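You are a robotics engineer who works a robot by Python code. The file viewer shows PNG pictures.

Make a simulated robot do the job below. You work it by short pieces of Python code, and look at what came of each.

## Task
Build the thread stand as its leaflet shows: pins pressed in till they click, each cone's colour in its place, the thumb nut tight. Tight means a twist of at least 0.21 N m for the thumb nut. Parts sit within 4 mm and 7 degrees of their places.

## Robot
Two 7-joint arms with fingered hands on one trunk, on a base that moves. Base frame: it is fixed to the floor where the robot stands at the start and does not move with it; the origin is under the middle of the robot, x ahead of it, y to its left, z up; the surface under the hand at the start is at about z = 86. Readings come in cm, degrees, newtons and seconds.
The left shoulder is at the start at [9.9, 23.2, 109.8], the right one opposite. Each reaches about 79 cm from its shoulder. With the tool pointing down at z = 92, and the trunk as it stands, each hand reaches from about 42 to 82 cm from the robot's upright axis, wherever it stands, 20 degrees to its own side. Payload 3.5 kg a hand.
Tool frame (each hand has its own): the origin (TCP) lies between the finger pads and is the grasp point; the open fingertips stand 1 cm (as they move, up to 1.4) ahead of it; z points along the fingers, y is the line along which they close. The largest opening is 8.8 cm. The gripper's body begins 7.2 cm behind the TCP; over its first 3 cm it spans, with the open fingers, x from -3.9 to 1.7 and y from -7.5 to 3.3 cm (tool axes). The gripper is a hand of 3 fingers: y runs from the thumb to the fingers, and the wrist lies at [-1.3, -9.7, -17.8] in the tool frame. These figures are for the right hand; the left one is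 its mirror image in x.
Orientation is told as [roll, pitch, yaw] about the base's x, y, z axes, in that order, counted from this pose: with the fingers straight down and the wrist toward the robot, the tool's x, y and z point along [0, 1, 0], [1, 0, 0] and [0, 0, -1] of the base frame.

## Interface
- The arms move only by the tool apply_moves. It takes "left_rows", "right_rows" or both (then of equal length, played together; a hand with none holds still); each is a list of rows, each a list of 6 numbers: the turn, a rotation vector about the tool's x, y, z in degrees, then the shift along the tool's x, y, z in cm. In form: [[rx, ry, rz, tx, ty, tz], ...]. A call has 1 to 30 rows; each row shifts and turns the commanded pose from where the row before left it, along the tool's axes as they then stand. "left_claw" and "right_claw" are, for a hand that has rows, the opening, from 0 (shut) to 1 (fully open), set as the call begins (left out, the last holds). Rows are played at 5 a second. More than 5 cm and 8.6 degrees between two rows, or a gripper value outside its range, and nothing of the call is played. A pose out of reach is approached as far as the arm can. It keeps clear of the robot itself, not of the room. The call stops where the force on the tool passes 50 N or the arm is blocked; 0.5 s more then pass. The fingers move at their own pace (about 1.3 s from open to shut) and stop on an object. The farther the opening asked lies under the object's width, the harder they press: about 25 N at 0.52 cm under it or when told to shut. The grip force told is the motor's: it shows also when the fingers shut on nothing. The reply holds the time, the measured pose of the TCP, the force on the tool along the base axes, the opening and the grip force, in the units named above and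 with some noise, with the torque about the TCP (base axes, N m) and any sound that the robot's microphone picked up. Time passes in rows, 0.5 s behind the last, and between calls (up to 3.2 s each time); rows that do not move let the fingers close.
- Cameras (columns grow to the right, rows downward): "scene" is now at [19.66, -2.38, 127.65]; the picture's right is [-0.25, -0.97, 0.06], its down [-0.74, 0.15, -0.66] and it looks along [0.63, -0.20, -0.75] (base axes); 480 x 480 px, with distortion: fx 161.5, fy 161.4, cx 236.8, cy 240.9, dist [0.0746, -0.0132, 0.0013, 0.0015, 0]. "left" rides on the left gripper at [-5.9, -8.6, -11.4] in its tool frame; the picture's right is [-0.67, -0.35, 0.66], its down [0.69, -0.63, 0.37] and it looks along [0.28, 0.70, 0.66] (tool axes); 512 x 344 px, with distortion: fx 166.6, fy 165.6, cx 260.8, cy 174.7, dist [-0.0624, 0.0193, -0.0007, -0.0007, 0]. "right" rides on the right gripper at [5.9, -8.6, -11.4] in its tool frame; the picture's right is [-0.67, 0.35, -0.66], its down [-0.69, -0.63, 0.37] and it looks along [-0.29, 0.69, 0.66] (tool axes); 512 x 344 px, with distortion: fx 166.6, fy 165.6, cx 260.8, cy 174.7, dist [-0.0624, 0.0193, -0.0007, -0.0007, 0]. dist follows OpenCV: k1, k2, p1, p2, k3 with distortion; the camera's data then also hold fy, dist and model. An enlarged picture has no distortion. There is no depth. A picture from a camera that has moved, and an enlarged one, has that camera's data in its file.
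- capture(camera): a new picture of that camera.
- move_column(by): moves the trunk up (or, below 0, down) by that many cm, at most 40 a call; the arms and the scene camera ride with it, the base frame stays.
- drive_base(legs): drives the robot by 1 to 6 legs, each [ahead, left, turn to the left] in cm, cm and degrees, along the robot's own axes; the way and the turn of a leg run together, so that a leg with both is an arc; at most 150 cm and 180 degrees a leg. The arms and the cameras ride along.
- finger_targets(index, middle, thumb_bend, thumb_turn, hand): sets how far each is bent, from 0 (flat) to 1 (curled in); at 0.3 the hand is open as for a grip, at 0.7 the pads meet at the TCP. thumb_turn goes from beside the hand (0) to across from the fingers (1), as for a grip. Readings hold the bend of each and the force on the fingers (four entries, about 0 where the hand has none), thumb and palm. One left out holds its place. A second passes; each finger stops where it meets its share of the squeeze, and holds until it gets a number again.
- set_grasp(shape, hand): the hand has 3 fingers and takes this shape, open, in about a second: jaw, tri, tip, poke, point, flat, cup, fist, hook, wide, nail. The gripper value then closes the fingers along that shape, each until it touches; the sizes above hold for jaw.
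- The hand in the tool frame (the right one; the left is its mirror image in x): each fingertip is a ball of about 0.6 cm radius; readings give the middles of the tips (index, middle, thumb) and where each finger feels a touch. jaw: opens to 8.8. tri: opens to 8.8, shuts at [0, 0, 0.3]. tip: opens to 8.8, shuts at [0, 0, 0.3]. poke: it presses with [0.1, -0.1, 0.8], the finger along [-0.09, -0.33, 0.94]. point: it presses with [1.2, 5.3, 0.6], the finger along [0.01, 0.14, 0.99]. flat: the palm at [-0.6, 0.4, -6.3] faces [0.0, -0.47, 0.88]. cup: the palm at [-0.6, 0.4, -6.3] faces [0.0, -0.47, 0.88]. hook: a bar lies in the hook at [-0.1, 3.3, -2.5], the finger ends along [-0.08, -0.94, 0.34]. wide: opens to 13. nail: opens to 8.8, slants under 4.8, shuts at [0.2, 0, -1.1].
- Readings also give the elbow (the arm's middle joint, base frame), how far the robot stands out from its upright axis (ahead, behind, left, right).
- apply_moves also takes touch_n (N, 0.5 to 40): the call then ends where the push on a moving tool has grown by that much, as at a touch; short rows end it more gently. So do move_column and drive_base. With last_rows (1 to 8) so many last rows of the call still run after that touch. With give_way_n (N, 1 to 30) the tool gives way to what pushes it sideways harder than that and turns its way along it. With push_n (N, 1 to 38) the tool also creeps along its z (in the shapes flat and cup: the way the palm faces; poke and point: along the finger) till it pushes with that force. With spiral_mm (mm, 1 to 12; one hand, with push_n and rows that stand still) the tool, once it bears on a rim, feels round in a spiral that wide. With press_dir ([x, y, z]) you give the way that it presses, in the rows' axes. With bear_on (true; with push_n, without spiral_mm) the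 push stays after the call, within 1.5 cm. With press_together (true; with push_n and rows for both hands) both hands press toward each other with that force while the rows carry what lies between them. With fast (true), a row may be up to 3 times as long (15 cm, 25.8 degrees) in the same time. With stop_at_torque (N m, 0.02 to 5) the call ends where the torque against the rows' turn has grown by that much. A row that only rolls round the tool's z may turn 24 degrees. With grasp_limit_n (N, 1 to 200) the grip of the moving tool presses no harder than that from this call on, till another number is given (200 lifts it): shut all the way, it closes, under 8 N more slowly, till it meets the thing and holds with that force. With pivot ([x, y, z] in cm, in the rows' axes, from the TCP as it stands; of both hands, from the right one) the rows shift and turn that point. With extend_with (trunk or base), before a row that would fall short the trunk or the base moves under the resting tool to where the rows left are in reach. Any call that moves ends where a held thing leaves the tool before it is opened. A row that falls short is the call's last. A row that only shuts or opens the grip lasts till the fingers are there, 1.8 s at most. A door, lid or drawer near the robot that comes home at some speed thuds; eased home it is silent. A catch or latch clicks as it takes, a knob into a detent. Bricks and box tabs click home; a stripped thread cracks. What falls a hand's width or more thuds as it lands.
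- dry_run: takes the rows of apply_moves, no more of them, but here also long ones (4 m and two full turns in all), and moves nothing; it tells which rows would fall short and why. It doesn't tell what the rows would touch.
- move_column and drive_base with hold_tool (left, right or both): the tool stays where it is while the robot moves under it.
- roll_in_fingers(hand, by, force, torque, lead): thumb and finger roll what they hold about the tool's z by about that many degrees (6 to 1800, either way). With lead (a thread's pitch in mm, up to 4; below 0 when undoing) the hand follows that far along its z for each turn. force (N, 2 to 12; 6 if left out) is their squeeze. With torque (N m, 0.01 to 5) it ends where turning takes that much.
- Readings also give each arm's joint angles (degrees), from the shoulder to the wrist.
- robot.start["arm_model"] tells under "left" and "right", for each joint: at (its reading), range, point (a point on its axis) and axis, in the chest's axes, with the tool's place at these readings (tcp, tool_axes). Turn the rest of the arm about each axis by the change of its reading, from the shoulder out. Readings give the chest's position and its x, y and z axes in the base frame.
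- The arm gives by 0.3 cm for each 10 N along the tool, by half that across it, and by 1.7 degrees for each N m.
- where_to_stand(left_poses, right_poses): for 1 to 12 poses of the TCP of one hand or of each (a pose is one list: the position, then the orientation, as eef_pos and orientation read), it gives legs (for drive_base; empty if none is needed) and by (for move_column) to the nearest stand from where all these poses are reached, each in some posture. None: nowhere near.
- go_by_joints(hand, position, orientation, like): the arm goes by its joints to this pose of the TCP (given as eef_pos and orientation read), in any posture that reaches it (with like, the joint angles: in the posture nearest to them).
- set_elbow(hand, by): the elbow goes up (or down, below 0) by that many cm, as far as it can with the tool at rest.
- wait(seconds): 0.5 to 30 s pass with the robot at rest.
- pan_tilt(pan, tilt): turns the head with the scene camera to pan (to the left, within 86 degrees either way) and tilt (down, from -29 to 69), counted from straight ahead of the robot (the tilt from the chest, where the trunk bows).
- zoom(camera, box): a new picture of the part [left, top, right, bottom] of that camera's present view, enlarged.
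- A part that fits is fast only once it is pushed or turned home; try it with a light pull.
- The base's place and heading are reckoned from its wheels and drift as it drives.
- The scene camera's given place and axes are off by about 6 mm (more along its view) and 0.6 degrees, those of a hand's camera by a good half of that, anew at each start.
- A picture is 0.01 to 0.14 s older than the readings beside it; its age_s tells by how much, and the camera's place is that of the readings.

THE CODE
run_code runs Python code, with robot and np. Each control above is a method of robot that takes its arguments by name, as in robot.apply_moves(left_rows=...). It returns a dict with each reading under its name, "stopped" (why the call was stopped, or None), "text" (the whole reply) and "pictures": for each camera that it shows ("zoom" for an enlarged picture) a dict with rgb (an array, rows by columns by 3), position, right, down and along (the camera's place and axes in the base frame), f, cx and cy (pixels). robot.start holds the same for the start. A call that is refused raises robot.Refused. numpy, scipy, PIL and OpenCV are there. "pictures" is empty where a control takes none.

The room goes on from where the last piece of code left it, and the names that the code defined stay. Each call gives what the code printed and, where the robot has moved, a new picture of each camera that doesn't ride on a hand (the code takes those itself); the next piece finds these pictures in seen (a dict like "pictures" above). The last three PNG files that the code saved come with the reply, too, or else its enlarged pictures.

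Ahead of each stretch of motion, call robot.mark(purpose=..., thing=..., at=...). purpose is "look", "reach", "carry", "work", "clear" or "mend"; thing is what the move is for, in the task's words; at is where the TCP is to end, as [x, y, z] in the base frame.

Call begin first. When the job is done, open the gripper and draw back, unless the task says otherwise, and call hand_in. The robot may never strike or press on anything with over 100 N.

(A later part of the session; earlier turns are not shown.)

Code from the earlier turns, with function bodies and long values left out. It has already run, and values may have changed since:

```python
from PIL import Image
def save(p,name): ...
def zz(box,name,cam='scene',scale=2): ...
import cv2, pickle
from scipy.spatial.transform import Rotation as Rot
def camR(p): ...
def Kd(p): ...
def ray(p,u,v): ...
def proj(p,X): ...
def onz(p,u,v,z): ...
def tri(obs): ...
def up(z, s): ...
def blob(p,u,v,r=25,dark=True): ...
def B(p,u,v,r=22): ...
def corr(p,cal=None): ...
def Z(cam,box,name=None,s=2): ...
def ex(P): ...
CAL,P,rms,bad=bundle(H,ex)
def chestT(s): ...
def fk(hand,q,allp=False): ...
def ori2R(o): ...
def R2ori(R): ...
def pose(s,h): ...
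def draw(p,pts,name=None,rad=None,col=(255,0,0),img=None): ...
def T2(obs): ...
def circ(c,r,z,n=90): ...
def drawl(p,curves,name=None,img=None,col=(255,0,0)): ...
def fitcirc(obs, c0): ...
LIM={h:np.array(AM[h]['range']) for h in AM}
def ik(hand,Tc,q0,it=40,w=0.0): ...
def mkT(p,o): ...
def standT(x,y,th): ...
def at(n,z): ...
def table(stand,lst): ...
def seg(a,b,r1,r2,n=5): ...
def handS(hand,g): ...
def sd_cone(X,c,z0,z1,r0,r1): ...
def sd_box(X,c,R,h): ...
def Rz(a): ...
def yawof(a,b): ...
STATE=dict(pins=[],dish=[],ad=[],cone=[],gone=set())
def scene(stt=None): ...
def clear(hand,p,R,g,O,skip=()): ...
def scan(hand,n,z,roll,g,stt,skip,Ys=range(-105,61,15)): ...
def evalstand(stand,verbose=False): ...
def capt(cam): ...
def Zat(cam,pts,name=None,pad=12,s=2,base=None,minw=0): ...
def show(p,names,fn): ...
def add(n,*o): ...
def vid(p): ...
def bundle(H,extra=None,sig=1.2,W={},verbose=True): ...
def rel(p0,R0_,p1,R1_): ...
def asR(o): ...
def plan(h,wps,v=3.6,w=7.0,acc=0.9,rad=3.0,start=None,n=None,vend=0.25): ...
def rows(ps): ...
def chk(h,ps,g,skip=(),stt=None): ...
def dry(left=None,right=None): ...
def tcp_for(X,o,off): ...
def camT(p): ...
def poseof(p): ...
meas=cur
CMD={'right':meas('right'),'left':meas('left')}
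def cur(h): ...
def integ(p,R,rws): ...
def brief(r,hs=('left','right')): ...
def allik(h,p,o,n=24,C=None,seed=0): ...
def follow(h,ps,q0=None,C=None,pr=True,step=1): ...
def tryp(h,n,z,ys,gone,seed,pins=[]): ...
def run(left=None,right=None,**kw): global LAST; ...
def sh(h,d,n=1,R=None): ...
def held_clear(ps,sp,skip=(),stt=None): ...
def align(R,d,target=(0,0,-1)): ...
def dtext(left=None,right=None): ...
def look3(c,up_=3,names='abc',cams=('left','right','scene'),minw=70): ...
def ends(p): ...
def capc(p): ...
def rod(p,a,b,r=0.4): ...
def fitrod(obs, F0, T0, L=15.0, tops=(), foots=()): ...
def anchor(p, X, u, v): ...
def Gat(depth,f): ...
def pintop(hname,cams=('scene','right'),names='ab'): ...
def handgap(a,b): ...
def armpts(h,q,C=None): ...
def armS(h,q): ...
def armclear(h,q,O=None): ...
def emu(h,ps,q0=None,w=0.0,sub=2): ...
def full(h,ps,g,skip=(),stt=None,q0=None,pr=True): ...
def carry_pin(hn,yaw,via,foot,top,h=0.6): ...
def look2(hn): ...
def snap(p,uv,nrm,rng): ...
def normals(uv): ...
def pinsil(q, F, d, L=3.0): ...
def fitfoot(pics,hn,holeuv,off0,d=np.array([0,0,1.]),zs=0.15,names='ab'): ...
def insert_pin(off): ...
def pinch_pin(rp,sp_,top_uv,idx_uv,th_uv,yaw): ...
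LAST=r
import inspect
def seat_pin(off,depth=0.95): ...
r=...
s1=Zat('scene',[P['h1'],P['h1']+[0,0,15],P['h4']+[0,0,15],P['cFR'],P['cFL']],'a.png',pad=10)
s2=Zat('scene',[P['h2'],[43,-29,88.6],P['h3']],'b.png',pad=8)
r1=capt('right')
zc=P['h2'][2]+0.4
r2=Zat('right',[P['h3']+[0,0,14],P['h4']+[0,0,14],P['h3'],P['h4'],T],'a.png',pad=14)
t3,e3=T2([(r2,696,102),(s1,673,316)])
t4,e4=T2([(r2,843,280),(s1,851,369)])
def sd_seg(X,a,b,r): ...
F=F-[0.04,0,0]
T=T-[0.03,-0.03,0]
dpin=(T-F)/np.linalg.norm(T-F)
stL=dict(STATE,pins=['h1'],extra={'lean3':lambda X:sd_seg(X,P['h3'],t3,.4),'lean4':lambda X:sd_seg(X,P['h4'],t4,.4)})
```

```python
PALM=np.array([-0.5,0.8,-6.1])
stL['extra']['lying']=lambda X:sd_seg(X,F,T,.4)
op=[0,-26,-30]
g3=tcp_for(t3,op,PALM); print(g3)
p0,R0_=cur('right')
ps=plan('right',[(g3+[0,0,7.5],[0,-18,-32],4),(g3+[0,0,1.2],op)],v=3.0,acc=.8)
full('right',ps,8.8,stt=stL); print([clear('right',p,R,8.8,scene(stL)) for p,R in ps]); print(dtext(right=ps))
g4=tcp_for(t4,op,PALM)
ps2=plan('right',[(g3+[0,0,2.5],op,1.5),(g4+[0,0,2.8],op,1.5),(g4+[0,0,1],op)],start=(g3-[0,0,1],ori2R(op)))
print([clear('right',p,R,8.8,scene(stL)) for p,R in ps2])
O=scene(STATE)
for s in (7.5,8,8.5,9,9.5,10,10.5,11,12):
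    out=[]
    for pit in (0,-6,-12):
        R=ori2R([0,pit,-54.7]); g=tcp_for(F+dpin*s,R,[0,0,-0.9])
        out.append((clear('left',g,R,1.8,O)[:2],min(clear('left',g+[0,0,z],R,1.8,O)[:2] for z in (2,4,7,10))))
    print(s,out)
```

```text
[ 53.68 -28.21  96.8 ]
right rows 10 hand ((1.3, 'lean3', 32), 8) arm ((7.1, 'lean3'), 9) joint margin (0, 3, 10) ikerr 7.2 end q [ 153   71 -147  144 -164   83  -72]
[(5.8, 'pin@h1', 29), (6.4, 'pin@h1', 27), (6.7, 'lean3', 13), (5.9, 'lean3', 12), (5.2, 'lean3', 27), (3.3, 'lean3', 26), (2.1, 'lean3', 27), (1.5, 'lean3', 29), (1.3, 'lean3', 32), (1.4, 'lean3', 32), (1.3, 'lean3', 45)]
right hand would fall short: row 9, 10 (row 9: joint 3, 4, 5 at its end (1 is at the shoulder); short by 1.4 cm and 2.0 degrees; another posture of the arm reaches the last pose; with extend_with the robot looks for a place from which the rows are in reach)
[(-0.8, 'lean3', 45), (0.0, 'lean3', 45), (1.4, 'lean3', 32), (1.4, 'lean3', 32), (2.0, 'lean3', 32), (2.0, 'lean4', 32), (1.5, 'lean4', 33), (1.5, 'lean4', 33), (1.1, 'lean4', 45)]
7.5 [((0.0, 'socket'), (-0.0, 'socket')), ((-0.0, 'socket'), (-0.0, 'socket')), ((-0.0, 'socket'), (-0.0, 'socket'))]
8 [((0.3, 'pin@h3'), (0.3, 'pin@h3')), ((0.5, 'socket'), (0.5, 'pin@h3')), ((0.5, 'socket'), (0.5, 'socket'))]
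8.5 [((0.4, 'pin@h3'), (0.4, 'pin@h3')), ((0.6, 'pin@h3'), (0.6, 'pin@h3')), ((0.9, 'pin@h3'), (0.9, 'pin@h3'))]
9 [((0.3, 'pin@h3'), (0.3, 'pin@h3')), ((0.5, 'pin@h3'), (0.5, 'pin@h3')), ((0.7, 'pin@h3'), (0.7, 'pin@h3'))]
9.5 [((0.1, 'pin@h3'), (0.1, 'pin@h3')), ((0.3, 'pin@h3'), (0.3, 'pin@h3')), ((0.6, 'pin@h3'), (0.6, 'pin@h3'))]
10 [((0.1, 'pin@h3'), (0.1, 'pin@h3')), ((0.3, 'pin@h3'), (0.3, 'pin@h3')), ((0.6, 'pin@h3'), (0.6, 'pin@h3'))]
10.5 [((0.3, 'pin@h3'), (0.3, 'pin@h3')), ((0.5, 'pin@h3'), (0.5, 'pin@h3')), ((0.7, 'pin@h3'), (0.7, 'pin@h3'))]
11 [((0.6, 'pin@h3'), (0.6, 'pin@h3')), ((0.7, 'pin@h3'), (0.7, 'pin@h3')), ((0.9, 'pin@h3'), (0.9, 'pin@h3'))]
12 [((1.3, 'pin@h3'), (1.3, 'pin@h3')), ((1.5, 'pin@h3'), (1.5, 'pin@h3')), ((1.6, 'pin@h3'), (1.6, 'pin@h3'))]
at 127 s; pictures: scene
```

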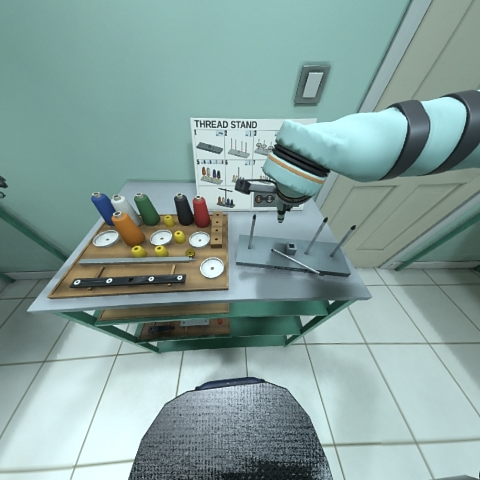

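```python
p0,R0_=cur('right')
for pit in (-20,-26):
  for yw in (-85,-70,-55,-10,5,20):
    op=[0,pit,yw]; g3=tcp_for(t3,op,PALM); g4=tcp_for(P['h4']+[0,0,14],op,PALM)
    ps=plan('right',[(g3+[0,0,7.5],[0,pit+6,yw],4),(g3-[0,0,1.6],op,.1),(g3+[0,0,6],op,2),(g4+[0,0,6],op,2),(g4-[0,0,1.4],op)],v=4.5,acc=2,w=8)
    print(pit,yw,end=' '); full('right',ps,8.8,stt=stL,skip=('lean3','lean4'))
    print('    ',robot.dry_run(right_rows=rows([ps[0]]+ps[2::2]+[ps[-1]]))['text'][:150].split('\n')[0])
```

```text
-20 -85 right rows 18 hand ((1.4, 'pin@h1', 63), 10) arm ((2.0, 'lean3'), 18) joint margin (1, 5, 18) ikerr 0.0 end q [ 125   71 -117  128 -163  135  -85]
     every row is in reach
-20 -70 right rows 17 hand ((1.9, 'socket', 24), 8) arm ((3.8, 'lean3'), 17) joint margin (0, 5, 8) ikerr 0.1 end q [ 132   75 -126  135 -164  119  -81]
     every row is in reach
-20 -55 right rows 16 hand ((2.4, 'socket', 24), 7) arm ((4.0, 'lean4'), 16) joint margin (0, 5, 6) ikerr 1.2 end q [ 146   76 -146  140 -164   97  -74]
     every row is in reach
-20 -10 right rows 17 hand ((4.2, 'lying', 24), 9) arm ((4.3, 'lean4'), 9) joint margin (0, 5, 9) ikerr 1.2 end q [  96  113  -95  141 -160   46 -111]
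     every row is in reach
-20 5 right rows 19 hand ((4.7, 'lying', 24), 10) arm ((3.0, 'lean4'), 10) joint margin (4, 4, 11) ikerr 0.0 end q [  97  116  -97  136 -137   23 -132]
     every row is in reach
-20 20 right rows 21 hand ((5.0, 'lying', 24), 12) arm ((1.7, 'lean4'), 12) joint margin (0, 3, 20) ikerr 17.2 end q [ 154  121 -147  125  -82   27 -172]
     right hand would fall short: row 9, 10, 11 (row 9: joint 7 at its end (1 is at the shoulder); short by 5.5 cm and 0.0 degrees; another posture of the 
-26 -85 right rows 19 hand ((0.9, 'pin@h1', 63), 10) arm ((1.9, 'lean3'), 19) joint margin (0, 5, 17) ikerr 0.0 end q [ 129   66 -125  128 -164  135  -80]
     every row is in reach
-26 -70 right rows 17 hand ((1.9, 'socket', 24), 9) arm ((3.8, 'lean3'), 17) joint margin (0, 5, 7) ikerr 0.0 end q [ 138   67 -138  135 -164  117  -72]
     every row is in reach
-26 -55 right rows 16 hand ((2.2, 'socket', 24), 8) arm ((5.0, 'lean4'), 16) joint margin (0, 3, 14) ikerr 3.5 end q [ 147   69 -147  141 -164  100  -67]
     right hand would fall short: row 7, 8, 9 (row 7: joint 3, 5 at its end (1 is at the shoulder); short by 0.7 cm and 0.0 degrees; another posture of the
-26 -10 right rows 18 hand ((3.8, 'socket', 24), 9) arm ((4.1, 'lean4'), 9) joint margin (0, 4, 8) ikerr 7.8 end q [  60  113  -61  142 -164   45  -96]
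     right hand would fall short: row 4, 5, 9, 10 (row 4: joint 4, 5 at its end (1 is at the shoulder); short by 0.7 cm and 1.0 degrees; another posture of
-26 5 right rows 19 hand ((4.3, 'socket', 24), 11) arm ((2.8, 'lean4'), 11) joint margin (0, 5, 10) ikerr 1.7 end q [  94  116  -98  136 -164   19 -105]
     every row is in reach
-26 20 right rows 21 hand ((4.9, 'socket', 24), 12) arm ((1.6, 'lean4'), 12) joint margin (0, 3, 19) ikerr 26.5 end q [ 169  136 -147  123  -85   37 -172]
     right hand would fall short: row 9, 10, 11 (row 9: joint 7 at its end (1 is at the shoulder); short by 4.4 cm and 0.0 degrees; another posture of the
at 127 s; pictures: scene
```

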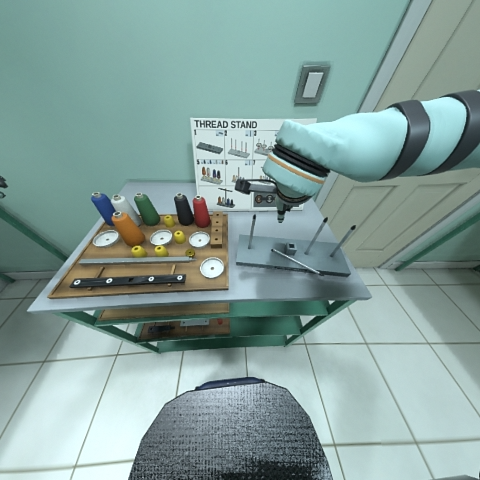

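```python
print(cur('left'),R2ori(cur('left')[1]))
sG=8.2; NAIL=np.array([0,0,-0.9])
Rg=ori2R([0,-7,-54.7]); gG=tcp_for(F+dpin*sG,Rg,NAIL); print(gG)
pl0,Rl0=cur('left')
psA=plan('left',[([55,0,107],[-8,-4,-25],14),(gG+[-2.5,2.5,9],Rg,3),(gG+[0,0,2.6],Rg)],v=4.2,acc=.9)
a=full('left',psA+[(gG,Rg)],1.8,stt=stL,skip=('lying',)); print(dtext(left=psA+[(gG,Rg)]))
qG=a['q']
for yw in (0,15,25,35,45,55):
    Rs=ori2R([-90,0,yw]); gs=tcp_for(P['h2']+[0,0,sG+0.6],Rs,NAIL)
    psB=plan('left',[(gG+[0,0,4],Rg,2),([45,-16,101],[-15,0,yw*.5-15],6),([47,-16,101],[-70,0,yw],5),(gs+[0,0,2],Rs,1.5),(gs-[0,0,2.4],Rs)],start=(gG,Rg),v=4)
    print(yw,end=' '); full('left',psB[4:],0.8,stt=stL,skip=('lying',),q0=emu('left',psB[:5],qG)[-1][0]); print('    end',clear('left',*psB[-1],2.6,scene(stL),('lying',)))
```

```text
(array([ 72.,  33., 108.]), array([[-0.24,  0.97,  0.09],
       [ 0.91,  0.26, -0.33],
       [-0.34, -0.  , -0.94]])) [-20.   0.  15.]
[ 49.26 -23.68  87.72]
left rows 25 hand ((0.6, 'lean3', 6), 24) arm ((8.7, 'lean3'), 24) joint margin (12, 4, 9) ikerr 0.0 end q [ 94   8 -71  92  65 -88  92]
left hand would fall short: row 19, 20, 21, 22, 23, 24 (row 19: the arm would meet the other arm; short by 3.1 cm and 4.0 degrees; another posture of the arm reaches the last pose; with extend_with the robot looks for a place from which the rows are in reach)
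0 left rows 21 hand ((-0.8, 'pin@h1', 23), 18) arm ((-0.8, 'table'), 18) joint margin (0, 7, 8) ikerr 1.0 end q [ 55  17 -59 109 -12 -58 172]
    end (-0.8, 'pin@h1', 23)
15 left rows 22 hand ((0.3, 'pin@h1', 11), 20) arm ((0.0, 'table'), 15) joint margin (0, 7, 7) ikerr 12.8 end q [ 48   5 -57 106 -20 -74 172]
    end (0.3, 'pin@h1', 22)
25 left rows 23 hand ((1.1, 'pin@h1', 22), 21) arm ((0.2, 'table'), 15) joint margin (0, 1, 10) ikerr 33.0 end q [ 44  -4 -55 101 -29 -80 172]
    end (1.0, 'pin@h1', 21)
35 left rows 24 hand ((1.8, 'pin@h1', 21), 22) arm ((2.4, 'bar'), 20) joint margin (0, 1, 10) ikerr 49.7 end q [ 38 -14 -51  95 -42 -82 172]
    end (1.6, 'pin@h1', 20)
45 left rows 25 hand ((1.8, 'lean3', 6), 0) arm ((7.5, 'table'), 22) joint margin (0, 1, 10) ikerr 57.4 end q [ 170  -23 -138  102   94  -70  172]
    end (1.9, 'pin@h1', 18)
55 left rows 26 hand ((1.7, 'lean3', 6), 0) arm ((10.1, 'lean3'), 0) joint margin (0, 1, 10) ikerr 81.6 end q [ 170  -13 -110  121  164  -17  172]
    end (2.3, 'pin@h1', 18)
at 127 s; pictures: scene
```

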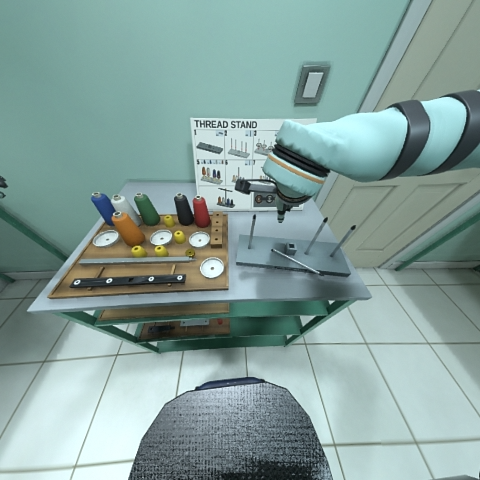

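```python
def manifold(h,p,R,C=None,n=120,seed=1):
    Ci=np.linalg.inv(chestT(LAST) if C is None else C); rng=np.random.default_rng(seed); out=[]
    for k in range(n):
        q0=np.r_[rng.uniform(20,160),rng.uniform(-10,110),rng.uniform(-140,0),rng.uniform(40,120),rng.uniform(-160,160,3)]
        q,e=ik(h,Ci@mkT(p,R),q0,it=50,w=0)
        if e<.1: out.append(q)
    return out
O=scene(stL)
for yw in (22,32,45):
    Rs=ori2R([-90,0,yw]); gs=tcp_for(P['h2']+[0,0,sG-1.6],Rs,NAIL)
    qs=manifold('left',gs,Rs); print('yaw',yw,len(qs))
    qs=sorted(qs,key=lambda q:(np.sign(q[5]),q[0])); lastq=None
    for q in qs:
        if lastq is not None and np.abs(q-lastq).max()<12: continue
        lastq=q; print('  ',q.round().astype(int),round(np.minimum(q-LIM['left'][:,0],LIM['left'][:,1]-q).min()),armclear('left',q,O))
qs=manifold('left',gG,Rg,n=80); print('pick')
qs=sorted(qs,key=lambda q:(np.sign(q[5]),q[0])); lastq=None
for q in qs:
    if lastq is not None and np.abs(q-lastq).max()<15: continue
    lastq=q; print('  ',q.round().astype(int),round(np.minimum(q-LIM['left'][:,0],LIM['left'][:,1]-q).min()),armclear('left',q,O))
```

```text
yaw 22 106
   [ 27 -18 -42 101 -42 -53 145] 5 (3.5, 'table')
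   [ 36  -9 -48 102 -35 -66 158] 14 (3.5, 'table')
   [ 46  -1 -55 102 -26 -78 172] 0 (2.8, 'table')
   [  57    6  -64  103  -14  -91 -172] 0 (0.7, 'table')
   [  68   10  -72  103   -3 -101 -158] 14 (-0.6, 'table')
   [  78   13  -81  103    9 -110 -143] 29 (2.2, 'bar')
   [  87   14  -89  103   20 -115 -131] 37 (3.5, 'table')
   [ 103   12 -102  103   37 -121 -111] 35 (3.5, 'table')
   [ 117    8 -113  103   49 -120  -96] 31 (3.5, 'table')
   [ 132   -1 -125  102   60 -112  -81] 22 (3.5, 'table')
   [ 156  -23 -141  101   70  -87  -66] 0 (3.5, 'table')
   [ 21 -23 -39 101 110  46 -67] 0 (3.4, 'table')
   [ 40  -5 -51 102 109  72 -55] 18 (3.2, 'table')
   [ 59   7 -65 103 112  93 -46] 30 (0.2, 'table')
   [ 76  13 -79 103 117 108 -36] 36 (1.6, 'bar')
   [ 91  14 -92 103 125 117 -25] 37 (3.5, 'table')
   [ 108   11 -106  103  139  121   -8] 25 (3.5, 'table')
   [ 119    6 -115  103  150  119    6] 14 (3.5, 'table')
   [ 153  -20 -140  101 -164   90   59] 0 (3.5, 'table')
yaw 32 108
   [ 27 -22 -44  96 -54 -63 158] 1 (3.5, 'table')
   [ 36 -15 -49  96 -43 -76 167] 5 (3.5, 'table')
   [  53   -3  -61   97  -20  -99 -172] 0 (2.6, 'table')
   [  62    2  -68   97   -7 -110 -160] 12 (-0.1, 'table')
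   [  71    5  -75   97    6 -119 -147] 25 (0.2, 'table')
   [  79    7  -81   98   19 -126 -135] 30 (2.4, 'bar')
   [  95    7  -94   98   42 -135 -112] 29 (3.5, 'table')
   [ 108    5 -104   97   57 -135  -97] 28 (3.5, 'table')
   [ 120    1 -113   97   68 -129  -87] 24 (3.5, 'table')
   [ 137   -9 -126   97   77 -113  -79] 14 (3.4, 'table')
   [ 155  -23 -137   96   84  -90  -74] 0 (3.5, 'table')
   [ 26 -23 -43  96  91  61 -56] 0 (3.4, 'table')
   [ 57  -1 -64  97 100 103 -52] 22 (1.6, 'table')
   [ 68   4 -72  97 104 116 -48] 27 (-0.4, 'table')
   [ 81   7 -82  98 111 127 -43] 30 (2.8, 'bar')
   [ 93   8 -92  98 120 134 -34] 30 (3.5, 'table')
   [ 109    5 -105   97  138  135  -16] 26 (3.5, 'table')
   [ 122    0 -115   97  159  127    4] 5 (3.5, 'table')
   [ 145  -15 -131   96 -164  103   39] 0 (3.4, 'table')
   [ 153  -22 -136   96 -152   92   51] 1 (3.5, 'table')
yaw 45 75
   [  48  -15  -55   87  -34 -103 -172] 0 (3.5, 'table')
   [  59   -9  -64   87  -12 -120 -157] 14 (2.4, 'table')
   [  68   -5  -70   87    5 -131 -143] 18 (0.6, 'table')
   [  77   -2  -77   87   24 -142 -127] 21 (2.0, 'table')
   [  82   -1  -81   88   37 -148 -117] 16 (3.5, 'bar')
   [  98   -1  -94   88   69 -157  -90] 7 (3.5, 'table')
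   [ 129  -10 -118   87   91 -130  -80] 13 (3.5, 'table')
   [ 140  -16 -126   87   96 -114  -81] 7 (3.4, 'table')
   [ 150  -23 -132   86  100 -100  -83] 0 (3.5, 'table')
   [ 36 -23 -48  86  76  87 -53] 0 (3.4, 'table')
   [ 54 -11 -60  87  84 113 -58] 12 (3.4, 'table')
   [ 66  -6 -69  87  89 129 -59] 17 (0.8, 'table')
   [ 76  -3 -76  87  93 141 -59] 20 (1.7, 'table')
   [ 88  -1 -86  88 100 153 -56] 11 (3.5, 'table')
   [100  -1 -95  88 115 157 -45] 7 (3.5, 'table')
   [ 111   -3 -104   87  138  151  -26] 13 (3.5, 'table')
   [ 123   -7 -113   87  164  138   -4] 0 (3.5, 'table')
   [ 138  -15 -124   87 -164  117   21] 0 (3.5, 'table')
   [ 147  -21 -130   86 -148  105   32] 2 (3.5, 'table')
pick
   [  55  -23  -34   89   30 -108   52] 0 (4.9, 'table')
   [  67   -9  -46   90   46 -106   70] 14 (1.2, 'table')
   [ 88   5 -66  91  61 -92  88] 28 (6.0, 'bar')
   [103  10 -81  91  67 -78  97] 33 (8.4, 'lean3')
   [121  10 -98  91  71 -59 105] 33 (8.4, 'lean3')
   [ 134    7 -111   91   72  -44  113] 30 (8.4, 'lean3')
   [ 160  -11 -136   90   43  -11  158] 10 (8.4, 'lean3')
   [ 164  -15 -140   90   16   -8 -172] 0 (8.4, 'lean3')
   [ 55 -23 -34  89 141 108 163] 0 (4.9, 'table')
   [  71   -6  -49   90  164  105 -172] 0 (1.2, 'table')
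   [  96    8  -74   91 -164   85 -136] 0 (8.4, 'lean3')
   [ 109   11  -87   91 -151   72 -120] 13 (8.4, 'lean3')
   [ 125   10 -102   91 -138   55 -102] 26 (8.4, 'lean3')
   [ 137    5 -114   91 -129   41  -87] 28 (8.4, 'lean3')
   [ 163  -14 -139   90 -161    8   -4] 3 (8.4, 'lean3')
   [ 166  -18 -142   89  164    8   36] 0 (8.4, 'lean3')
at 127 s; pictures: none, as the robot has not moved
```

```python
O=scene(stL)
for pos in ([46,-14,106],[44,-18,106],[42,-20,104],[44,-18,110],[40,-22,102]):
    res=[]
    for o in ([-45,0,-15],[-90,0,0],[-90,0,22]):
        qs=manifold('left',pos,ori2R(o),n=40); qs=[q for q in qs if q[5]<0 and q[6]>0 or q[0]<110]
        cl=[(armclear('left',q,O),int(q[0])) for q in qs]
        res.append(min(cl))
    print(pos,res)
```

```text
[46, -14, 106] [((4.7, 'bar'), 81), ((-0.9, 'table'), 60), ((-0.2, 'table'), 65)]
[44, -18, 106] [((4.3, 'table'), 64), ((-0.6, 'table'), 62), ((0.9, 'table'), 68)]
[42, -20, 104] [((4.7, 'table'), 62), ((-0.4, 'table'), 67), ((1.7, 'table'), 72)]
[44, -18, 110] [((8.9, 'bar'), 91), ((-0.2, 'table'), 67), ((1.8, 'table'), 69)]
[40, -22, 102] [((2.9, 'table'), 75), ((-0.1, 'table'), 68), ((2.3, 'table'), 70)]
at 127 s; pictures: none, as the robot has not moved
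```

```python
def swivel(h,p,R,q0,step=4):
    """all postures on the same branch as q0 within joint limits"""
    Ci=np.linalg.inv(chestT(LAST)); Tc=Ci@mkT(p,R); q,e=ik(h,Tc,q0,it=60,w=.3)
    if e>.2: return []
    out=[q]
    for sg in (1,-1):
        qq=q.copy(); nprev=None
        for k in range(60):
            T,pts,axs=fk(h,qq,True); J=np.r_[np.cross(axs,T[:3,3]-pts).T,axs.T*25]; nv=np.linalg.svd(J)[2][-1]
            if nprev is None: nv=nv*np.sign(nv[0])*sg
            elif nv@nprev<0: nv=-nv
            nprev=nv; qn=qq+nv*step*2
            if (qn<LIM[h][:,0]).any() or (qn>LIM[h][:,1]).any(): break
            qq,e=ik(h,Tc,qn,it=8)
            if e>.2: break
            out.append(qq)
    return sorted(out,key=lambda q:q[0])
def swpath(h,ps,q0,O,every=2):
    q=np.array(q0,float)
    for i,(p,R) in list(enumerate(ps))[::every]+[(len(ps)-1,ps[-1])]:
        qs=swivel(h,p,R,q)
        if not qs: print(i,'none'); continue
        q=min(qs,key=lambda x:np.abs(x-q).max()); cl=[armclear(h,x,O) for x in qs]; k=min(range(len(qs)),key=lambda k:cl[k])
        print(i,p.round(1),R2ori(R).round(),'q1 range',round(qs[0][0]),round(qs[-1][0]),'min clear',cl[k],'at',round(qs[k][0]),'q',q.round().astype(int))
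Rs=ori2R([-90,0,23]); gs=tcp_for(P['h2']+[0,0,sG+0.6],Rs,NAIL); print(gs)
psB=plan('left',[(gG+[0,0,4],Rg,2),([43,-20,100],[-10,0,-30],6),([42,-20,104],[-40,0,8],5),([47,-20,102],[-85,0,23],5),(gs+[0,0,2],Rs,1.5),(gs,Rs)],start=(gG,Rg),v=4)
swpath('left',psB,qG,O)
```

```text
[ 56.4  -19.62  97.02]
0 [ 49.3 -23.7  87.7] [  0.  -7. -55.] q1 range 55 162 min clear (1.2, 'table') at 67 q [ 95   8 -72  91  64 -86  92]
2 [ 49.2 -23.7  90.5] [ -0.  -7. -55.] q1 range 62 166 min clear (1.7, 'table') at 71 q [ 98   9 -71  92  69 -88  93]
4 [ 47.5 -22.7  94. ] [ -3.  -5. -48.] q1 range 64 168 min clear (2.7, 'table') at 73 q [103  10 -69  95  77 -96 106]
6 [ 45.  -21.2  97.4] [ -8.  -3. -37.] q1 range 72 167 min clear (3.9, 'table') at 74 q [ 103    8  -62   99   87 -114  124]
8 [ 43.3 -20.3 100. ] [-14.  -2. -26.] q1 range 84 168 min clear (5.9, 'bar') at 84 q [ 120   14  -72  103   95 -103  144]
10 [ 42.6 -20.  101.6] [-22.  -2. -15.] q1 range 90 167 min clear (7.5, 'bar') at 90 q [134  17 -82 107  97 -91 161]
12 none
14 none
16 none
18 [ 44.9 -20.  102.8] [-67.  -1.  17.] q1 range 51 63 min clear (2.8, 'table') at 63 q [  63  -14  -55  115   23 -136  171]
20 [ 47. -20. 102.] [-79.  -1.  21.] q1 range 38 55 min clear (4.2, 'table') at 55 q [  55  -12  -59  114   -2 -115  168]
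22 [ 51.9 -19.8 100.4] [-88.   0.  23.] q1 range 29 50 min clear (4.9, 'table') at 50 q [ 50  -7 -56 109 -16 -96 168]
24 [ 55.9 -19.6  99. ] [-90.   0.  23.] q1 range 29 51 min clear (3.0, 'table') at 51 q [ 51  -2 -54 106 -18 -88 172]
26 [ 56.4 -19.6  97. ] [-90.   0.  23.] q1 range 27 49 min clear (3.1, 'table') at 49 q [ 49  -2 -54 104 -22 -83 172]
26 [ 56.4 -19.6  97. ] [-90.   0.  23.] q1 range 27 48 min clear (3.1, 'table') at 48 q [ 48  -2 -54 104 -22 -83 172]
at 127 s; pictures: none, as the robot has not moved
```

```python
psB=plan('left',[(gG+[0,0,4],Rg,2),([42,-19,100],[-30,-3,-50],6),([41,-18,104],[-85,0,-35],5),([44,-19,104],[-90,0,10],5),([50,-19.5,102],Rs,4),(gs+[0,0,2],Rs,1.5),(gs,Rs)],start=(gG,Rg),v=4)
swpath('left',psB,qG,O)
for w in (0,.3):
    print([ (q.round().astype(int).tolist(),round(e,1)) for q,e in emu('left',psB,qG,w=w)][::3])
```

```text
0 [ 49.3 -23.7  87.7] [  0.  -7. -55.] q1 range 55 162 min clear (1.2, 'table') at 67 q [ 95   8 -72  91  64 -86  92]
2 [ 49.2 -23.7  90.5] [ -0.  -7. -55.] q1 range 59 166 min clear (1.7, 'table') at 71 q [ 98   9 -71  92  69 -88  93]
4 [ 47.5 -22.6  93.7] [ -7.  -6. -53.] q1 range 61 165 min clear (1.8, 'table') at 69 q [ 99  13 -67  98  74 -88  97]
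6 [ 44.9 -20.8  96.8] [-19.  -5. -52.] q1 range 60 162 min clear (1.4, 'table') at 68 q [ 97  17 -62 106  77 -86 103]
8 [ 42.9 -19.5  99.3] [-31.  -4. -49.] q1 range 60 153 min clear (0.7, 'table') at 68 q [ 93  20 -58 113  77 -82 109]
10 [ 41.8 -18.8 100.9] [-44.  -4. -46.] q1 range 53 138 min clear (-0.2, 'table') at 65 q [ 85  21 -53 118  72 -78 114]
12 [ 41.5 -18.5 102. ] [-57.  -3. -42.] q1 range 46 120 min clear (-0.8, 'table') at 64 q [ 77  22 -51 122  62 -69 119]
14 [ 41.3 -18.3 103. ] [-71.  -2. -38.] q1 range 39 102 min clear (-1.0, 'table') at 61 q [ 67  19 -49 124  52 -63 123]
16 [ 41.4 -18.2 103.7] [-82.  -1. -31.] q1 range 28 83 min clear (-0.9, 'table') at 62 q [ 55  11 -46 127  38 -65 127]
18 [ 42.1 -18.4 104. ] [-87.  -0. -18.] q1 range 23 68 min clear (-0.9, 'table') at 64 q [ 38  -6 -45 129  22 -72 120]
20 [ 43.  -18.7 104. ] [-88.  -0.  -4.] q1 range 19 62 min clear (-0.8, 'table') at 62 q [ 39  -8 -53 127   0 -78 137]
22 [ 44.6 -19.  103.7] [-90.  -0.   9.] q1 range 21 55 min clear (2.4, 'table') at 55 q [ 41 -11 -58 122 -15 -87 151]
24 [ 49.  -19.4 102.3] [-90.   0.  20.] q1 range 26 51 min clear (4.5, 'table') at 51 q [ 41 -13 -56 114 -24 -88 158]
26 [ 54.4 -19.6 100. ] [-90.   0.  23.] q1 range 29 51 min clear (3.5, 'table') at 51 q [ 45  -8 -51 107 -24 -84 163]
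28 [ 56.4 -19.6  97.7] [-90.   0.  23.] q1 range 28 49 min clear (3.0, 'table') at 49 q [ 46  -4 -52 104 -24 -80 167]
29 [ 56.4 -19.6  97. ] [-90.   0.  23.] q1 range 27 48 min clear (3.1, 'table') at 48 q [ 45  -4 -52 104 -26 -79 167]
[([94, 8, -71, 92, 65, -88, 92], np.float64(0.0)), ([98, 10, -67, 95, 72, -91, 94], np.float64(0.0)), ([95, 16, -60, 106, 78, -90, 103], np.float64(0.0)), ([87, 20, -53, 116, 76, -84, 111], np.float64(0.0)), ([74, 19, -48, 122, 64, -74, 117], np.float64(0.0)), ([59, 14, -45, 127, 48, -65, 122], np.float64(0.0)), ([45, 1, -48, 130, 20, -73, 132], np.float64(0.0)), ([37, -11, -56, 126, -9, -81, 141], np.float64(0.0)), ([36, -16, -55, 114, -28, -83, 151], np.float64(0.0)), ([40, -11, -48, 106, -29, -75, 156], np.float64(0.0))]
[([94, 8, -72, 92, 65, -87, 92], np.float64(0.0)), ([99, 11, -68, 95, 72, -90, 94], np.float64(0.0)), ([97, 17, -62, 106, 78, -87, 104], np.float64(0.0)), ([90, 22, -55, 116, 76, -80, 112], np.float64(0.0)), ([75, 20, -48, 122, 64, -73, 117], np.float64(0.0)), ([56, 11, -43, 127, 50, -68, 118], np.float64(0.0)), ([40, -4, -45, 130, 22, -73, 123], np.float64(0.0)), ([33, -13, -55, 126, -10, -78, 135], np.float64(0.0)), ([33, -18, -54, 114, -31, -79, 148], np.float64(0.0)), ([35, -15, -45, 106, -33, -68, 149], np.float64(0.0))]
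at 127 s; pictures: none, as the robot has not moved
```

```python
import copy
LAST0=LAST
def fake(dz,tilt,back):
    r=dict(LAST0); C=chestT(LAST0); hd=np.array([np.cos(np.radians(-15.3)),np.sin(np.radians(-15.3)),0])
    Rn=Rot.from_euler('ZY',[-15.3,tilt],degrees=True).as_matrix()
    r['chest position']=(C[:3,3]+[0,0,dz]-hd*back).tolist(); r['chest axes']=Rn.T.tolist(); return r
try:
    for dz,tilt,back in ((7,12.9,0),(7,0,4),(12,12.9,0),(12,0,4)):
        LAST=fake(dz,tilt,back); print('---',dz,tilt,back)
        q,e=ik('left',np.linalg.inv(chestT(LAST))@mkT(gG,Rg),qG,it=60,w=.3); print(q.round(),e)
        swpath('left',psB,q,O,every=5)
finally: LAST=LAST0
```

```text
--- 7 12.9 0
[ 87.   5. -77.  87.  54. -80.  91.] 8.402398471456256e-07
0 [ 49.3 -23.7  87.7] [  0.  -7. -55.] q1 range 46 152 min clear (5.5, 'table') at 62 q [ 87   5 -77  87  54 -80  90]
5 [ 46.2 -21.7  95.2] [-13.  -6. -52.] q1 range 50 152 min clear (5.4, 'table') at 60 q [ 84  10 -64 101  63 -88  95]
10 [ 41.8 -18.8 100.9] [-44.  -4. -46.] q1 range 38 126 min clear (4.1, 'table') at 55 q [ 70  16 -54 117  61 -78 105]
15 [ 41.3 -18.2 103.4] [-77.  -2. -35.] q1 range 20 80 min clear (4.0, 'table') at 52 q [ 49  14 -50 122  40 -53 111]
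20 [ 43.  -18.7 104. ] [-88.  -0.  -4.] q1 range 1 52 min clear (4.1, 'table') at 52 q [  8 -18 -50 122  -4 -49  99]
25 [ 51.9 -19.5 101.1] [-90.   0.  23.] q1 range 15 39 min clear (8.8, 'table') at 39 q [ 15 -22 -48 103 -53 -50 145]
29 [ 56.4 -19.6  97. ] [-90.   0.  23.] q1 range 19 34 min clear (5.7, 'table') at 19 q [ 19 -20 -40  95 -57 -42 150]
--- 7 0 4
[ 78.   2. -81.  77.  55. -68.  84.] 9.350333188661887e-06
0 [ 49.3 -23.7  87.7] [  0.  -7. -55.] q1 range 38 134 min clear (8.4, 'lean3') at 38 q [ 78   2 -80  77  55 -68  84]
5 [ 46.2 -21.7  95.2] [-13.  -6. -52.] q1 range 39 137 min clear (8.9, 'table') at 52 q [ 75   9 -68  92  64 -77  88]
10 [ 41.8 -18.8 100.9] [-44.  -4. -46.] q1 range 28 111 min clear (7.6, 'table') at 47 q [ 62  17 -58 109  63 -66  98]
15 [ 41.3 -18.2 103.4] [-77.  -2. -35.] q1 range 11 71 min clear (7.8, 'table') at 42 q [ 42  15 -53 114  44 -44 107]
20 [ 43.  -18.7 104. ] [-88.  -0.  -4.] q1 range -3 42 min clear (7.7, 'table') at 42 q [  0 -18 -47 116   2 -46  97]
25 [ 51.9 -19.5 101.1] [-90.   0.  23.] q1 range 11 28 min clear (10.1, 'table') at 11 q [ 11 -20 -47  97 -48 -51 150]
29 [ 56.4 -19.6  97. ] [-90.   0.  23.] q1 range 12 23 min clear (5.7, 'table') at 12 q [ 15 -19 -40  87 -54 -43 157]
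--- 12 12.9 0
[ 82.   3. -81.  82.  47. -74.  89.] 3.672289627542203e-05
0 [ 49.3 -23.7  87.7] [  0.  -7. -55.] q1 range 41 142 min clear (8.4, 'lean3') at 41 q [ 81   3 -80  82  46 -74  89]
5 [ 46.2 -21.7  95.2] [-13.  -6. -52.] q1 range 39 144 min clear (8.7, 'table') at 57 q [ 77   9 -67  98  55 -83  92]
10 [ 41.8 -18.8 100.9] [-44.  -4. -46.] q1 range 30 116 min clear (7.6, 'table') at 52 q [ 63  16 -58 115  54 -71 100]
15 [ 41.3 -18.2 103.4] [-77.  -2. -35.] q1 range 13 75 min clear (8.0, 'table') at 46 q [ 41  13 -51 118  39 -46  99]
20 [ 43.  -18.7 104. ] [-88.  -0.  -4.] q1 range -7 46 min clear (8.1, 'table') at 46 q [  0 -17 -49 117  -2 -36  87]
25 [ 51.9 -19.5 101.1] [-90.   0.  23.] q1 range 9 29 min clear (10.1, 'table') at 9 q [  9 -23 -45  97 -67 -39 151]
29 [ 56.4 -19.6  97. ] [-90.   0.  23.] q1 range 16 24 min clear (5.7, 'table') at 16 q [ 16 -21 -38  88 -73 -34 162]
--- 12 0 4
[ 74.  -1. -84.  71.  49. -62.  83.] 9.785619967781254e-05
0 [ 49.3 -23.7  87.7] [  0.  -7. -55.] q1 range 34 122 min clear (8.4, 'lean3') at 34 q [ 73  -1 -83  71  48 -63  83]
5 [ 46.2 -21.7  95.2] [-13.  -6. -52.] q1 range 32 128 min clear (10.9, 'pin@h1') at 32 q [ 65   5 -67  90  55 -76  82]
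10 [ 41.8 -18.8 100.9] [-44.  -4. -46.] q1 range 21 104 min clear (11.1, 'table') at 41 q [ 49  11 -54 107  58 -68  87]
15 [ 41.3 -18.2 103.4] [-77.  -2. -35.] q1 range 6 63 min clear (11.5, 'table') at 38 q [ 26   7 -46 110  52 -46  82]
20 [ 43.  -18.7 104. ] [-88.  -0.  -4.] q1 range -12 36 min clear (11.6, 'table') at 36 q [-12 -22 -44 110  11 -34  72]
25 [ 51.9 -19.5 101.1] [-90.   0.  23.] q1 range 3 19 min clear (10.1, 'table') at 3 q [  3 -23 -44  90 -64 -39 155]
29 [ 56.4 -19.6  97. ] [-90.   0.  23.] q1 range 9 14 min clear (5.7, 'table') at 9 q [  9 -22 -35  79 -75 -31 167]
at 127 s; pictures: none, as the robot has not moved
```

```python
robot.mark(purpose='mend',thing='pin',at=list(cur('right')[0]+[0,0,6]))
r=robot.move_column(by=6); LAST=r; brief(r,['left','right'])
r=robot.set_grasp(shape='jaw',hand='right'); LAST=r; brief(r,['right'])
for h in ('left','right'): CMD[h]=meas(h); print(CMD[h][0],R2ori(CMD[h][1]))
print(r['chest position'],r['chest axes'],r['right_finger_gap'])
p0,R0_=cur('right')
for pit in (-22,-26):
  for yw in (-75,-65,-55,-5):
    op=[0,pit,yw]; g3=tcp_for(t3,op,PALM); g4=tcp_for(P['h4']+[0,0,14],op,PALM)
    ps=plan('right',[(g3+[0,0,7.5],[0,pit+6,yw],4),(g3-[0,0,1.6],op,.1),(g3+[0,0,6],op,2),(g4+[0,0,6],op,2),(g4-[0,0,1.4],op)],v=4.5,acc=2,w=8)
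    print(pit,yw,end=' '); full('right',ps,8.8,stt=stL,skip=('lean3','lean4'))
    print('    ',robot.dry_run(right_rows=rows([ps[0]]+ps[2::2]+[ps[-1]]))['text'][:150].split('\n')[0])
```

```text
L [ 72.03  32.88 114.02] [-19.8   0.6  14.7] F [-0.5, 0.2, 0.6] M [0.02, -0.01, 0.01] gap 2.64 gf 0.1 ff [0.0, 0.0, 0.1, 0.0] q [ 64 100 -34 108 109 -85  94]
   tips [[-0.05, 1.88, -1.08], [0.65, -0.3, -4.01], [-0.06, -1.96, -1.12]] touch None
R [ 56.12 -18.47 107.58] [ -2.6  -1.7 -43.7] F [0.4, 0.1, -0.1] M [0.01, 0.02, -0.02] gap 0.0 gf 7.6 ff [0.0, 0.0, 0.1, 0.0] q [ 127   60 -101  116 -132  103 -104]
   tips [[0.18, 0.01, 0.28], [-0.75, -0.34, -4.49], [-0.09, -0.78, 0.24]] touch None
   t 128.8 chest z 114.66 stopped: None ['stops so far: 1']
R [ 55.94 -18.44 107.65] [ -2.6  -1.8 -43.6] F [-0.7, -0.6, 0.3] M [-0.01, -0.03, -0.02] gap 8.04 gf 0.1 ff [0.0, 0.0, 0.1, 0.1] q [ 127   60 -101  117 -132  103 -104]
   tips [[0.46, 4.5, 0.42], [-0.91, 4.55, 0.37], [0.05, -4.8, 0.22]] touch None
   t 129.7 chest z 114.66 stopped: None ['stops so far: 1']
[ 72.17  32.74 114.1 ] [-19.76   0.6   14.77]
[ 56.02 -18.49 107.58] [ -2.59  -1.67 -43.76]
[14.01, 8.52, 114.66] [[0.9542, -0.2623, -0.144], [0.2649, 0.9643, -0.001], [0.1391, -0.0372, 0.9896]] 8.04
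-22 -75 right rows 17 hand ((1.7, 'socket', 24), 9) arm ((3.2, 'lean3'), 17) joint margin (0, 5, 16) ikerr 0.0 end q [ 117   62 -129  125 -164  116  -69]
     every row is in reach
-22 -65 right rows 17 hand ((1.8, 'socket', 24), 8) arm ((3.8, 'lean4'), 17) joint margin (0, 5, 8) ikerr 0.1 end q [ 125   60 -141  130 -164  102  -60]
     every row is in reach
-22 -55 right rows 16 hand ((2.3, 'socket', 24), 7) arm ((4.7, 'lean4'), 16) joint margin (0, 3, 14) ikerr 3.2 end q [ 131   59 -147  133 -164   91  -54]
     right hand would fall short: row 7, 8, 9 (row 7: joint 3, 5 at its end (1 is at the shoulder); short by 0.8 cm and 0.0 degrees; another posture of the
-22 -5 right rows 18 hand ((4.4, 'lying', 24), 9) arm ((4.2, 'lean4'), 9) joint margin (0, 5, 8) ikerr 8.8 end q [  16   92  -22  131 -164   44 -122]
     right hand would fall short: row 4, 5, 6 (row 4: joint 5 at its end (1 is at the shoulder); short by 1.7 cm and 2.0 degrees; another posture of the ar
-26 -75 right rows 18 hand ((1.7, 'socket', 24), 9) arm ((3.2, 'lean3'), 18) joint margin (0, 5, 16) ikerr 0.0 end q [ 120   58 -134  125 -164  116  -64]
     every row is in reach
-26 -65 right rows 17 hand ((1.9, 'socket', 24), 8) arm ((3.8, 'lean4'), 17) joint margin (0, 5, 7) ikerr 0.1 end q [ 128   54 -147  129 -164  102  -53]
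     every row is in reach
-26 -55 right rows 16 hand ((2.3, 'socket', 24), 8) arm ((5.6, 'lean4'), 16) joint margin (0, 3, 13) ikerr 5.3 end q [ 131   55 -147  133 -164   95  -50]
     right hand would fall short: row 7, 8, 9 (row 7: joint 3, 5 at its end (1 is at the shoulder); short by 2.9 cm and 0.0 degrees; another posture of the
-26 -5 right rows 18 hand ((4.0, 'socket', 24), 10) arm ((4.5, 'lean4'), 10) joint margin (0, 5, 7) ikerr 12.3 end q [   6   78   -8  131 -164   48 -138]
     right hand would fall short: row 4, 5, 6 (row 4: joint 5 at its end (1 is at the shoulder); short by 3.8 cm and 5.0 degrees; another posture of the ar
at 130 s; pictures: scene
```

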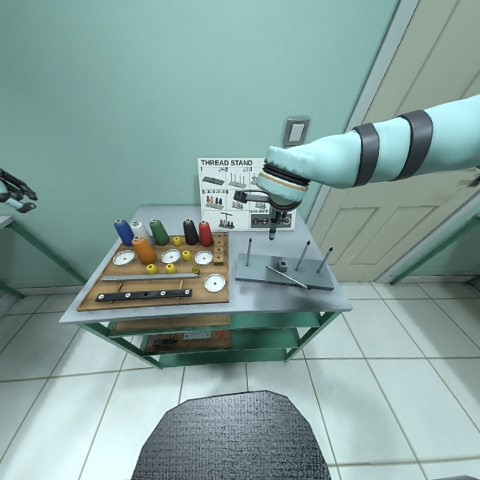

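```python
op=[0,-23,-76]; g3=tcp_for(t3,op,PALM); print(g3)
ps=plan('right',[(g3+[0,0,8.5],[0,-17,-70],4),(g3+[0,0,1.3],op)],v=3.0,acc=.8)
a=full('right',ps,8.0,stt=stL); print([clear('right',p,R,8.0,scene(stL))[:2] for p,R in ps]); t=dtext(right=ps); print(t)
if a['hand']>0.6 and 'every row' in t:
    robot.mark(purpose='reach',thing='pin',at=list(g3))
    r=run(right=ps)
    rp=Zat('right',[t3+[0,0,-6],t3+[0,0,3]],'a.png',pad=30); sp_=Zat('scene',[t3+[0,0,-8],t3+[0,0,5]],'b.png',pad=16)
    print(proj(corr(rp),t3),proj(corr(sp_),t3))
```

```text
[ 52.62 -29.14  96.7 ]
right rows 12 hand ((1.4, 'lean3', 32), 10) arm ((6.9, 'lean3'), 12) joint margin (8, 5, 11) ikerr 0.0 end q [ 120   51 -121  120 -156  124  -73]
[(7.9, 'pin@h1'), (8.0, 'pin@h1'), (7.7, 'lean3'), (6.6, 'lean3'), (5.5, 'lean3'), (4.9, 'lean3'), (4.6, 'lean3'), (2.9, 'lean3'), (1.9, 'lean3'), (1.5, 'lean3'), (1.4, 'lean3'), (1.5, 'lean3'), (1.5, 'lean3')]
every row is in reach
R [ 52.7  -29.17  97.92] [  0.2 -23.  -76. ] F [-0.4, -0.3, 0.1] M [0.0, 0.0, 0.0] gap 8.73 gf 0.1 ff [0.1, 0.1, 0.0, 0.0] q [ 121   51 -123  120 -155  122  -71]
   tips [[0.57, 4.87, 0.17], [-0.91, 5.01, 0.3], [0.0, -5.01, 0.13]] touch None
   t 132.8 chest z 114.95 stopped: None ['stops so far: 1']
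   cam pose [ 52.58 -29.24  97.97] [  0.26 -23.09 -75.98] minus cmd [-0.04 -0.1  -0.03] [-0.04 -0.25  0.12]
[563.24 301.29] [499.33 447.08]
at 133 s; pictures: scene, a.png, b.png
```

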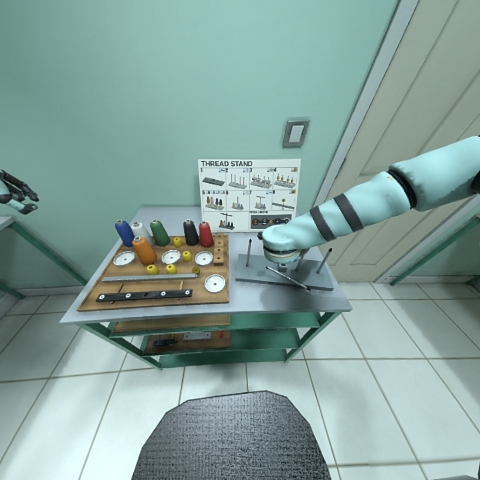

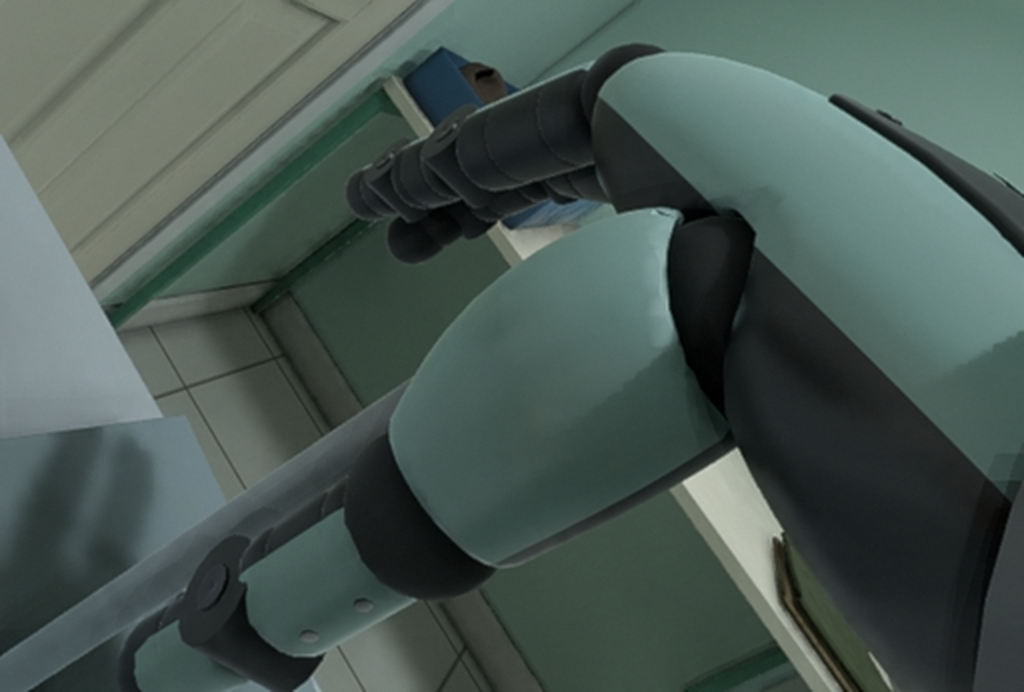

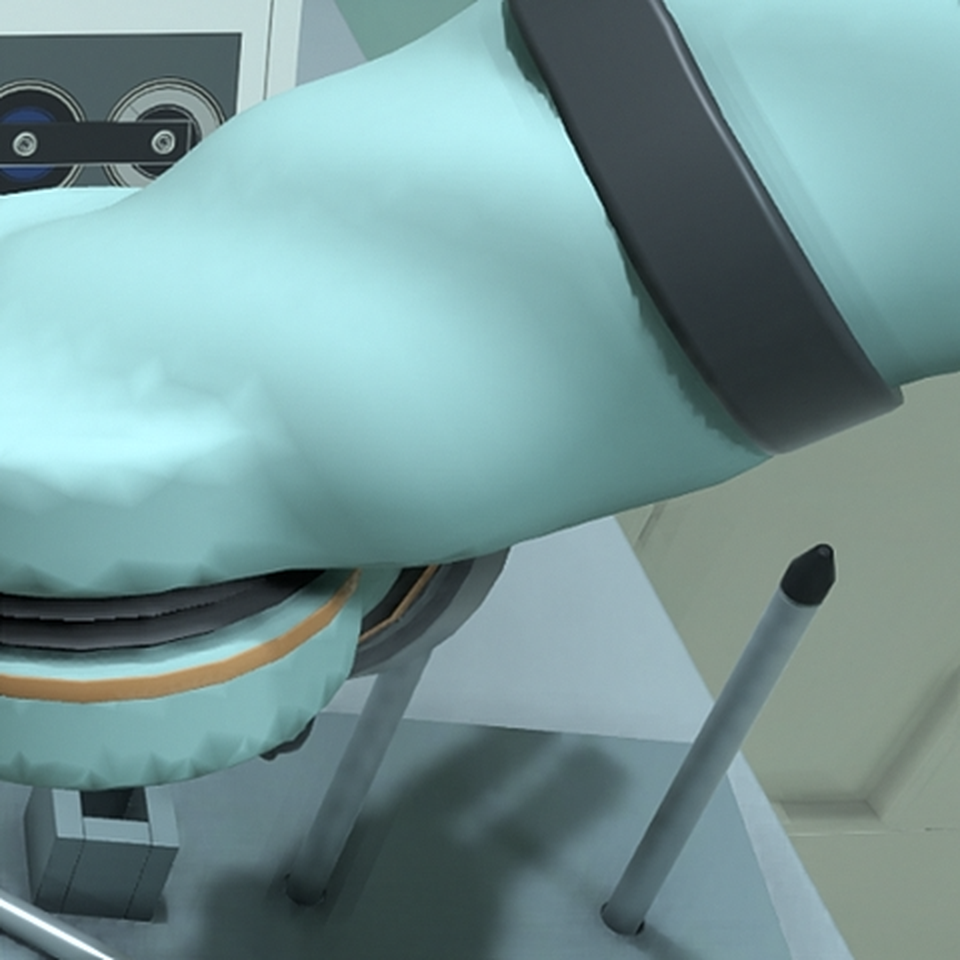

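```python
robot.mark(purpose='work',thing='pin',at=list(g3-[0,0,1]))
r=run(right=sh('right',[0,0,-2.4],9),touch_n=3)
pm,Rm=meas('right'); print('top in tool',Rm.T@(t3-pm)); print(r['right_finger forces'],r.get('right_touch'))
```

```text
R [ 52.56 -29.41  96.29] [  0.2 -22.9 -76.1] F [0.2, -0.6, 0.0] M [0.01, -0.02, 0.03] gap 8.73 gf 0.1 ff [0.1, 0.1, 0.1, 0.0] q [ 119   50 -123  119 -156  121  -69]
   tips [[0.57, 4.87, 0.17], [-0.91, 5.01, 0.3], [0.0, -5.01, 0.13]] touch None
   t 134.9 chest z 114.93 stopped: stopped in row 8 (right hand): the force on the tool changed by as much as was asked; the commanded pose now lies on the row's line, as far along as the tool got ['stops so far: 1', "stopped in row 8 (right hand): the force on the tool changed by as much as was asked; the commanded pose now lies on the row's line, as far along as the tool got"]
   cam pose [ 52.5  -29.28  96.28] [  0.25 -22.87 -76.2 ] minus cmd [-0.12 -0.13  0.67] [ 0.18 -0.19 -0.1 ]
top in tool [-0.33  0.86 -6.53]
[0.1, 0.1, 0.0, 0.1, 0.1, 0.0] None
at 135 s; pictures: scene
```

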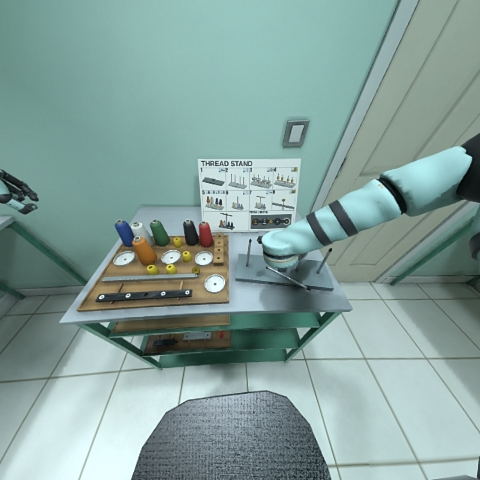

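```python
rp=Zat('right',[P['h3'],P['h3']+[0,0,11]],'a.png',pad=20); sp_=Zat('scene',[P['h3'],t3,P['h4'],t4],'b.png',pad=8)
def ovl(p,fn,segs):
    im=p['rgb'].copy()
    for a,b in segs:
        u=proj(corr(p),np.linspace(a,b,8)); cv2.polylines(im,[np.round(u*16).astype(np.int32)],False,(255,0,0),1,cv2.LINE_AA,4)
    Image.fromarray(im).save(fn)
sg=[(P['h3'],P['h3']+[0,0,14.2]),(P['h4'],t4)]
ovl(rp,'a.png',sg); ovl(sp_,'b.png',sg)
```

```text
at 135 s; pictures: a.png, b.png
```

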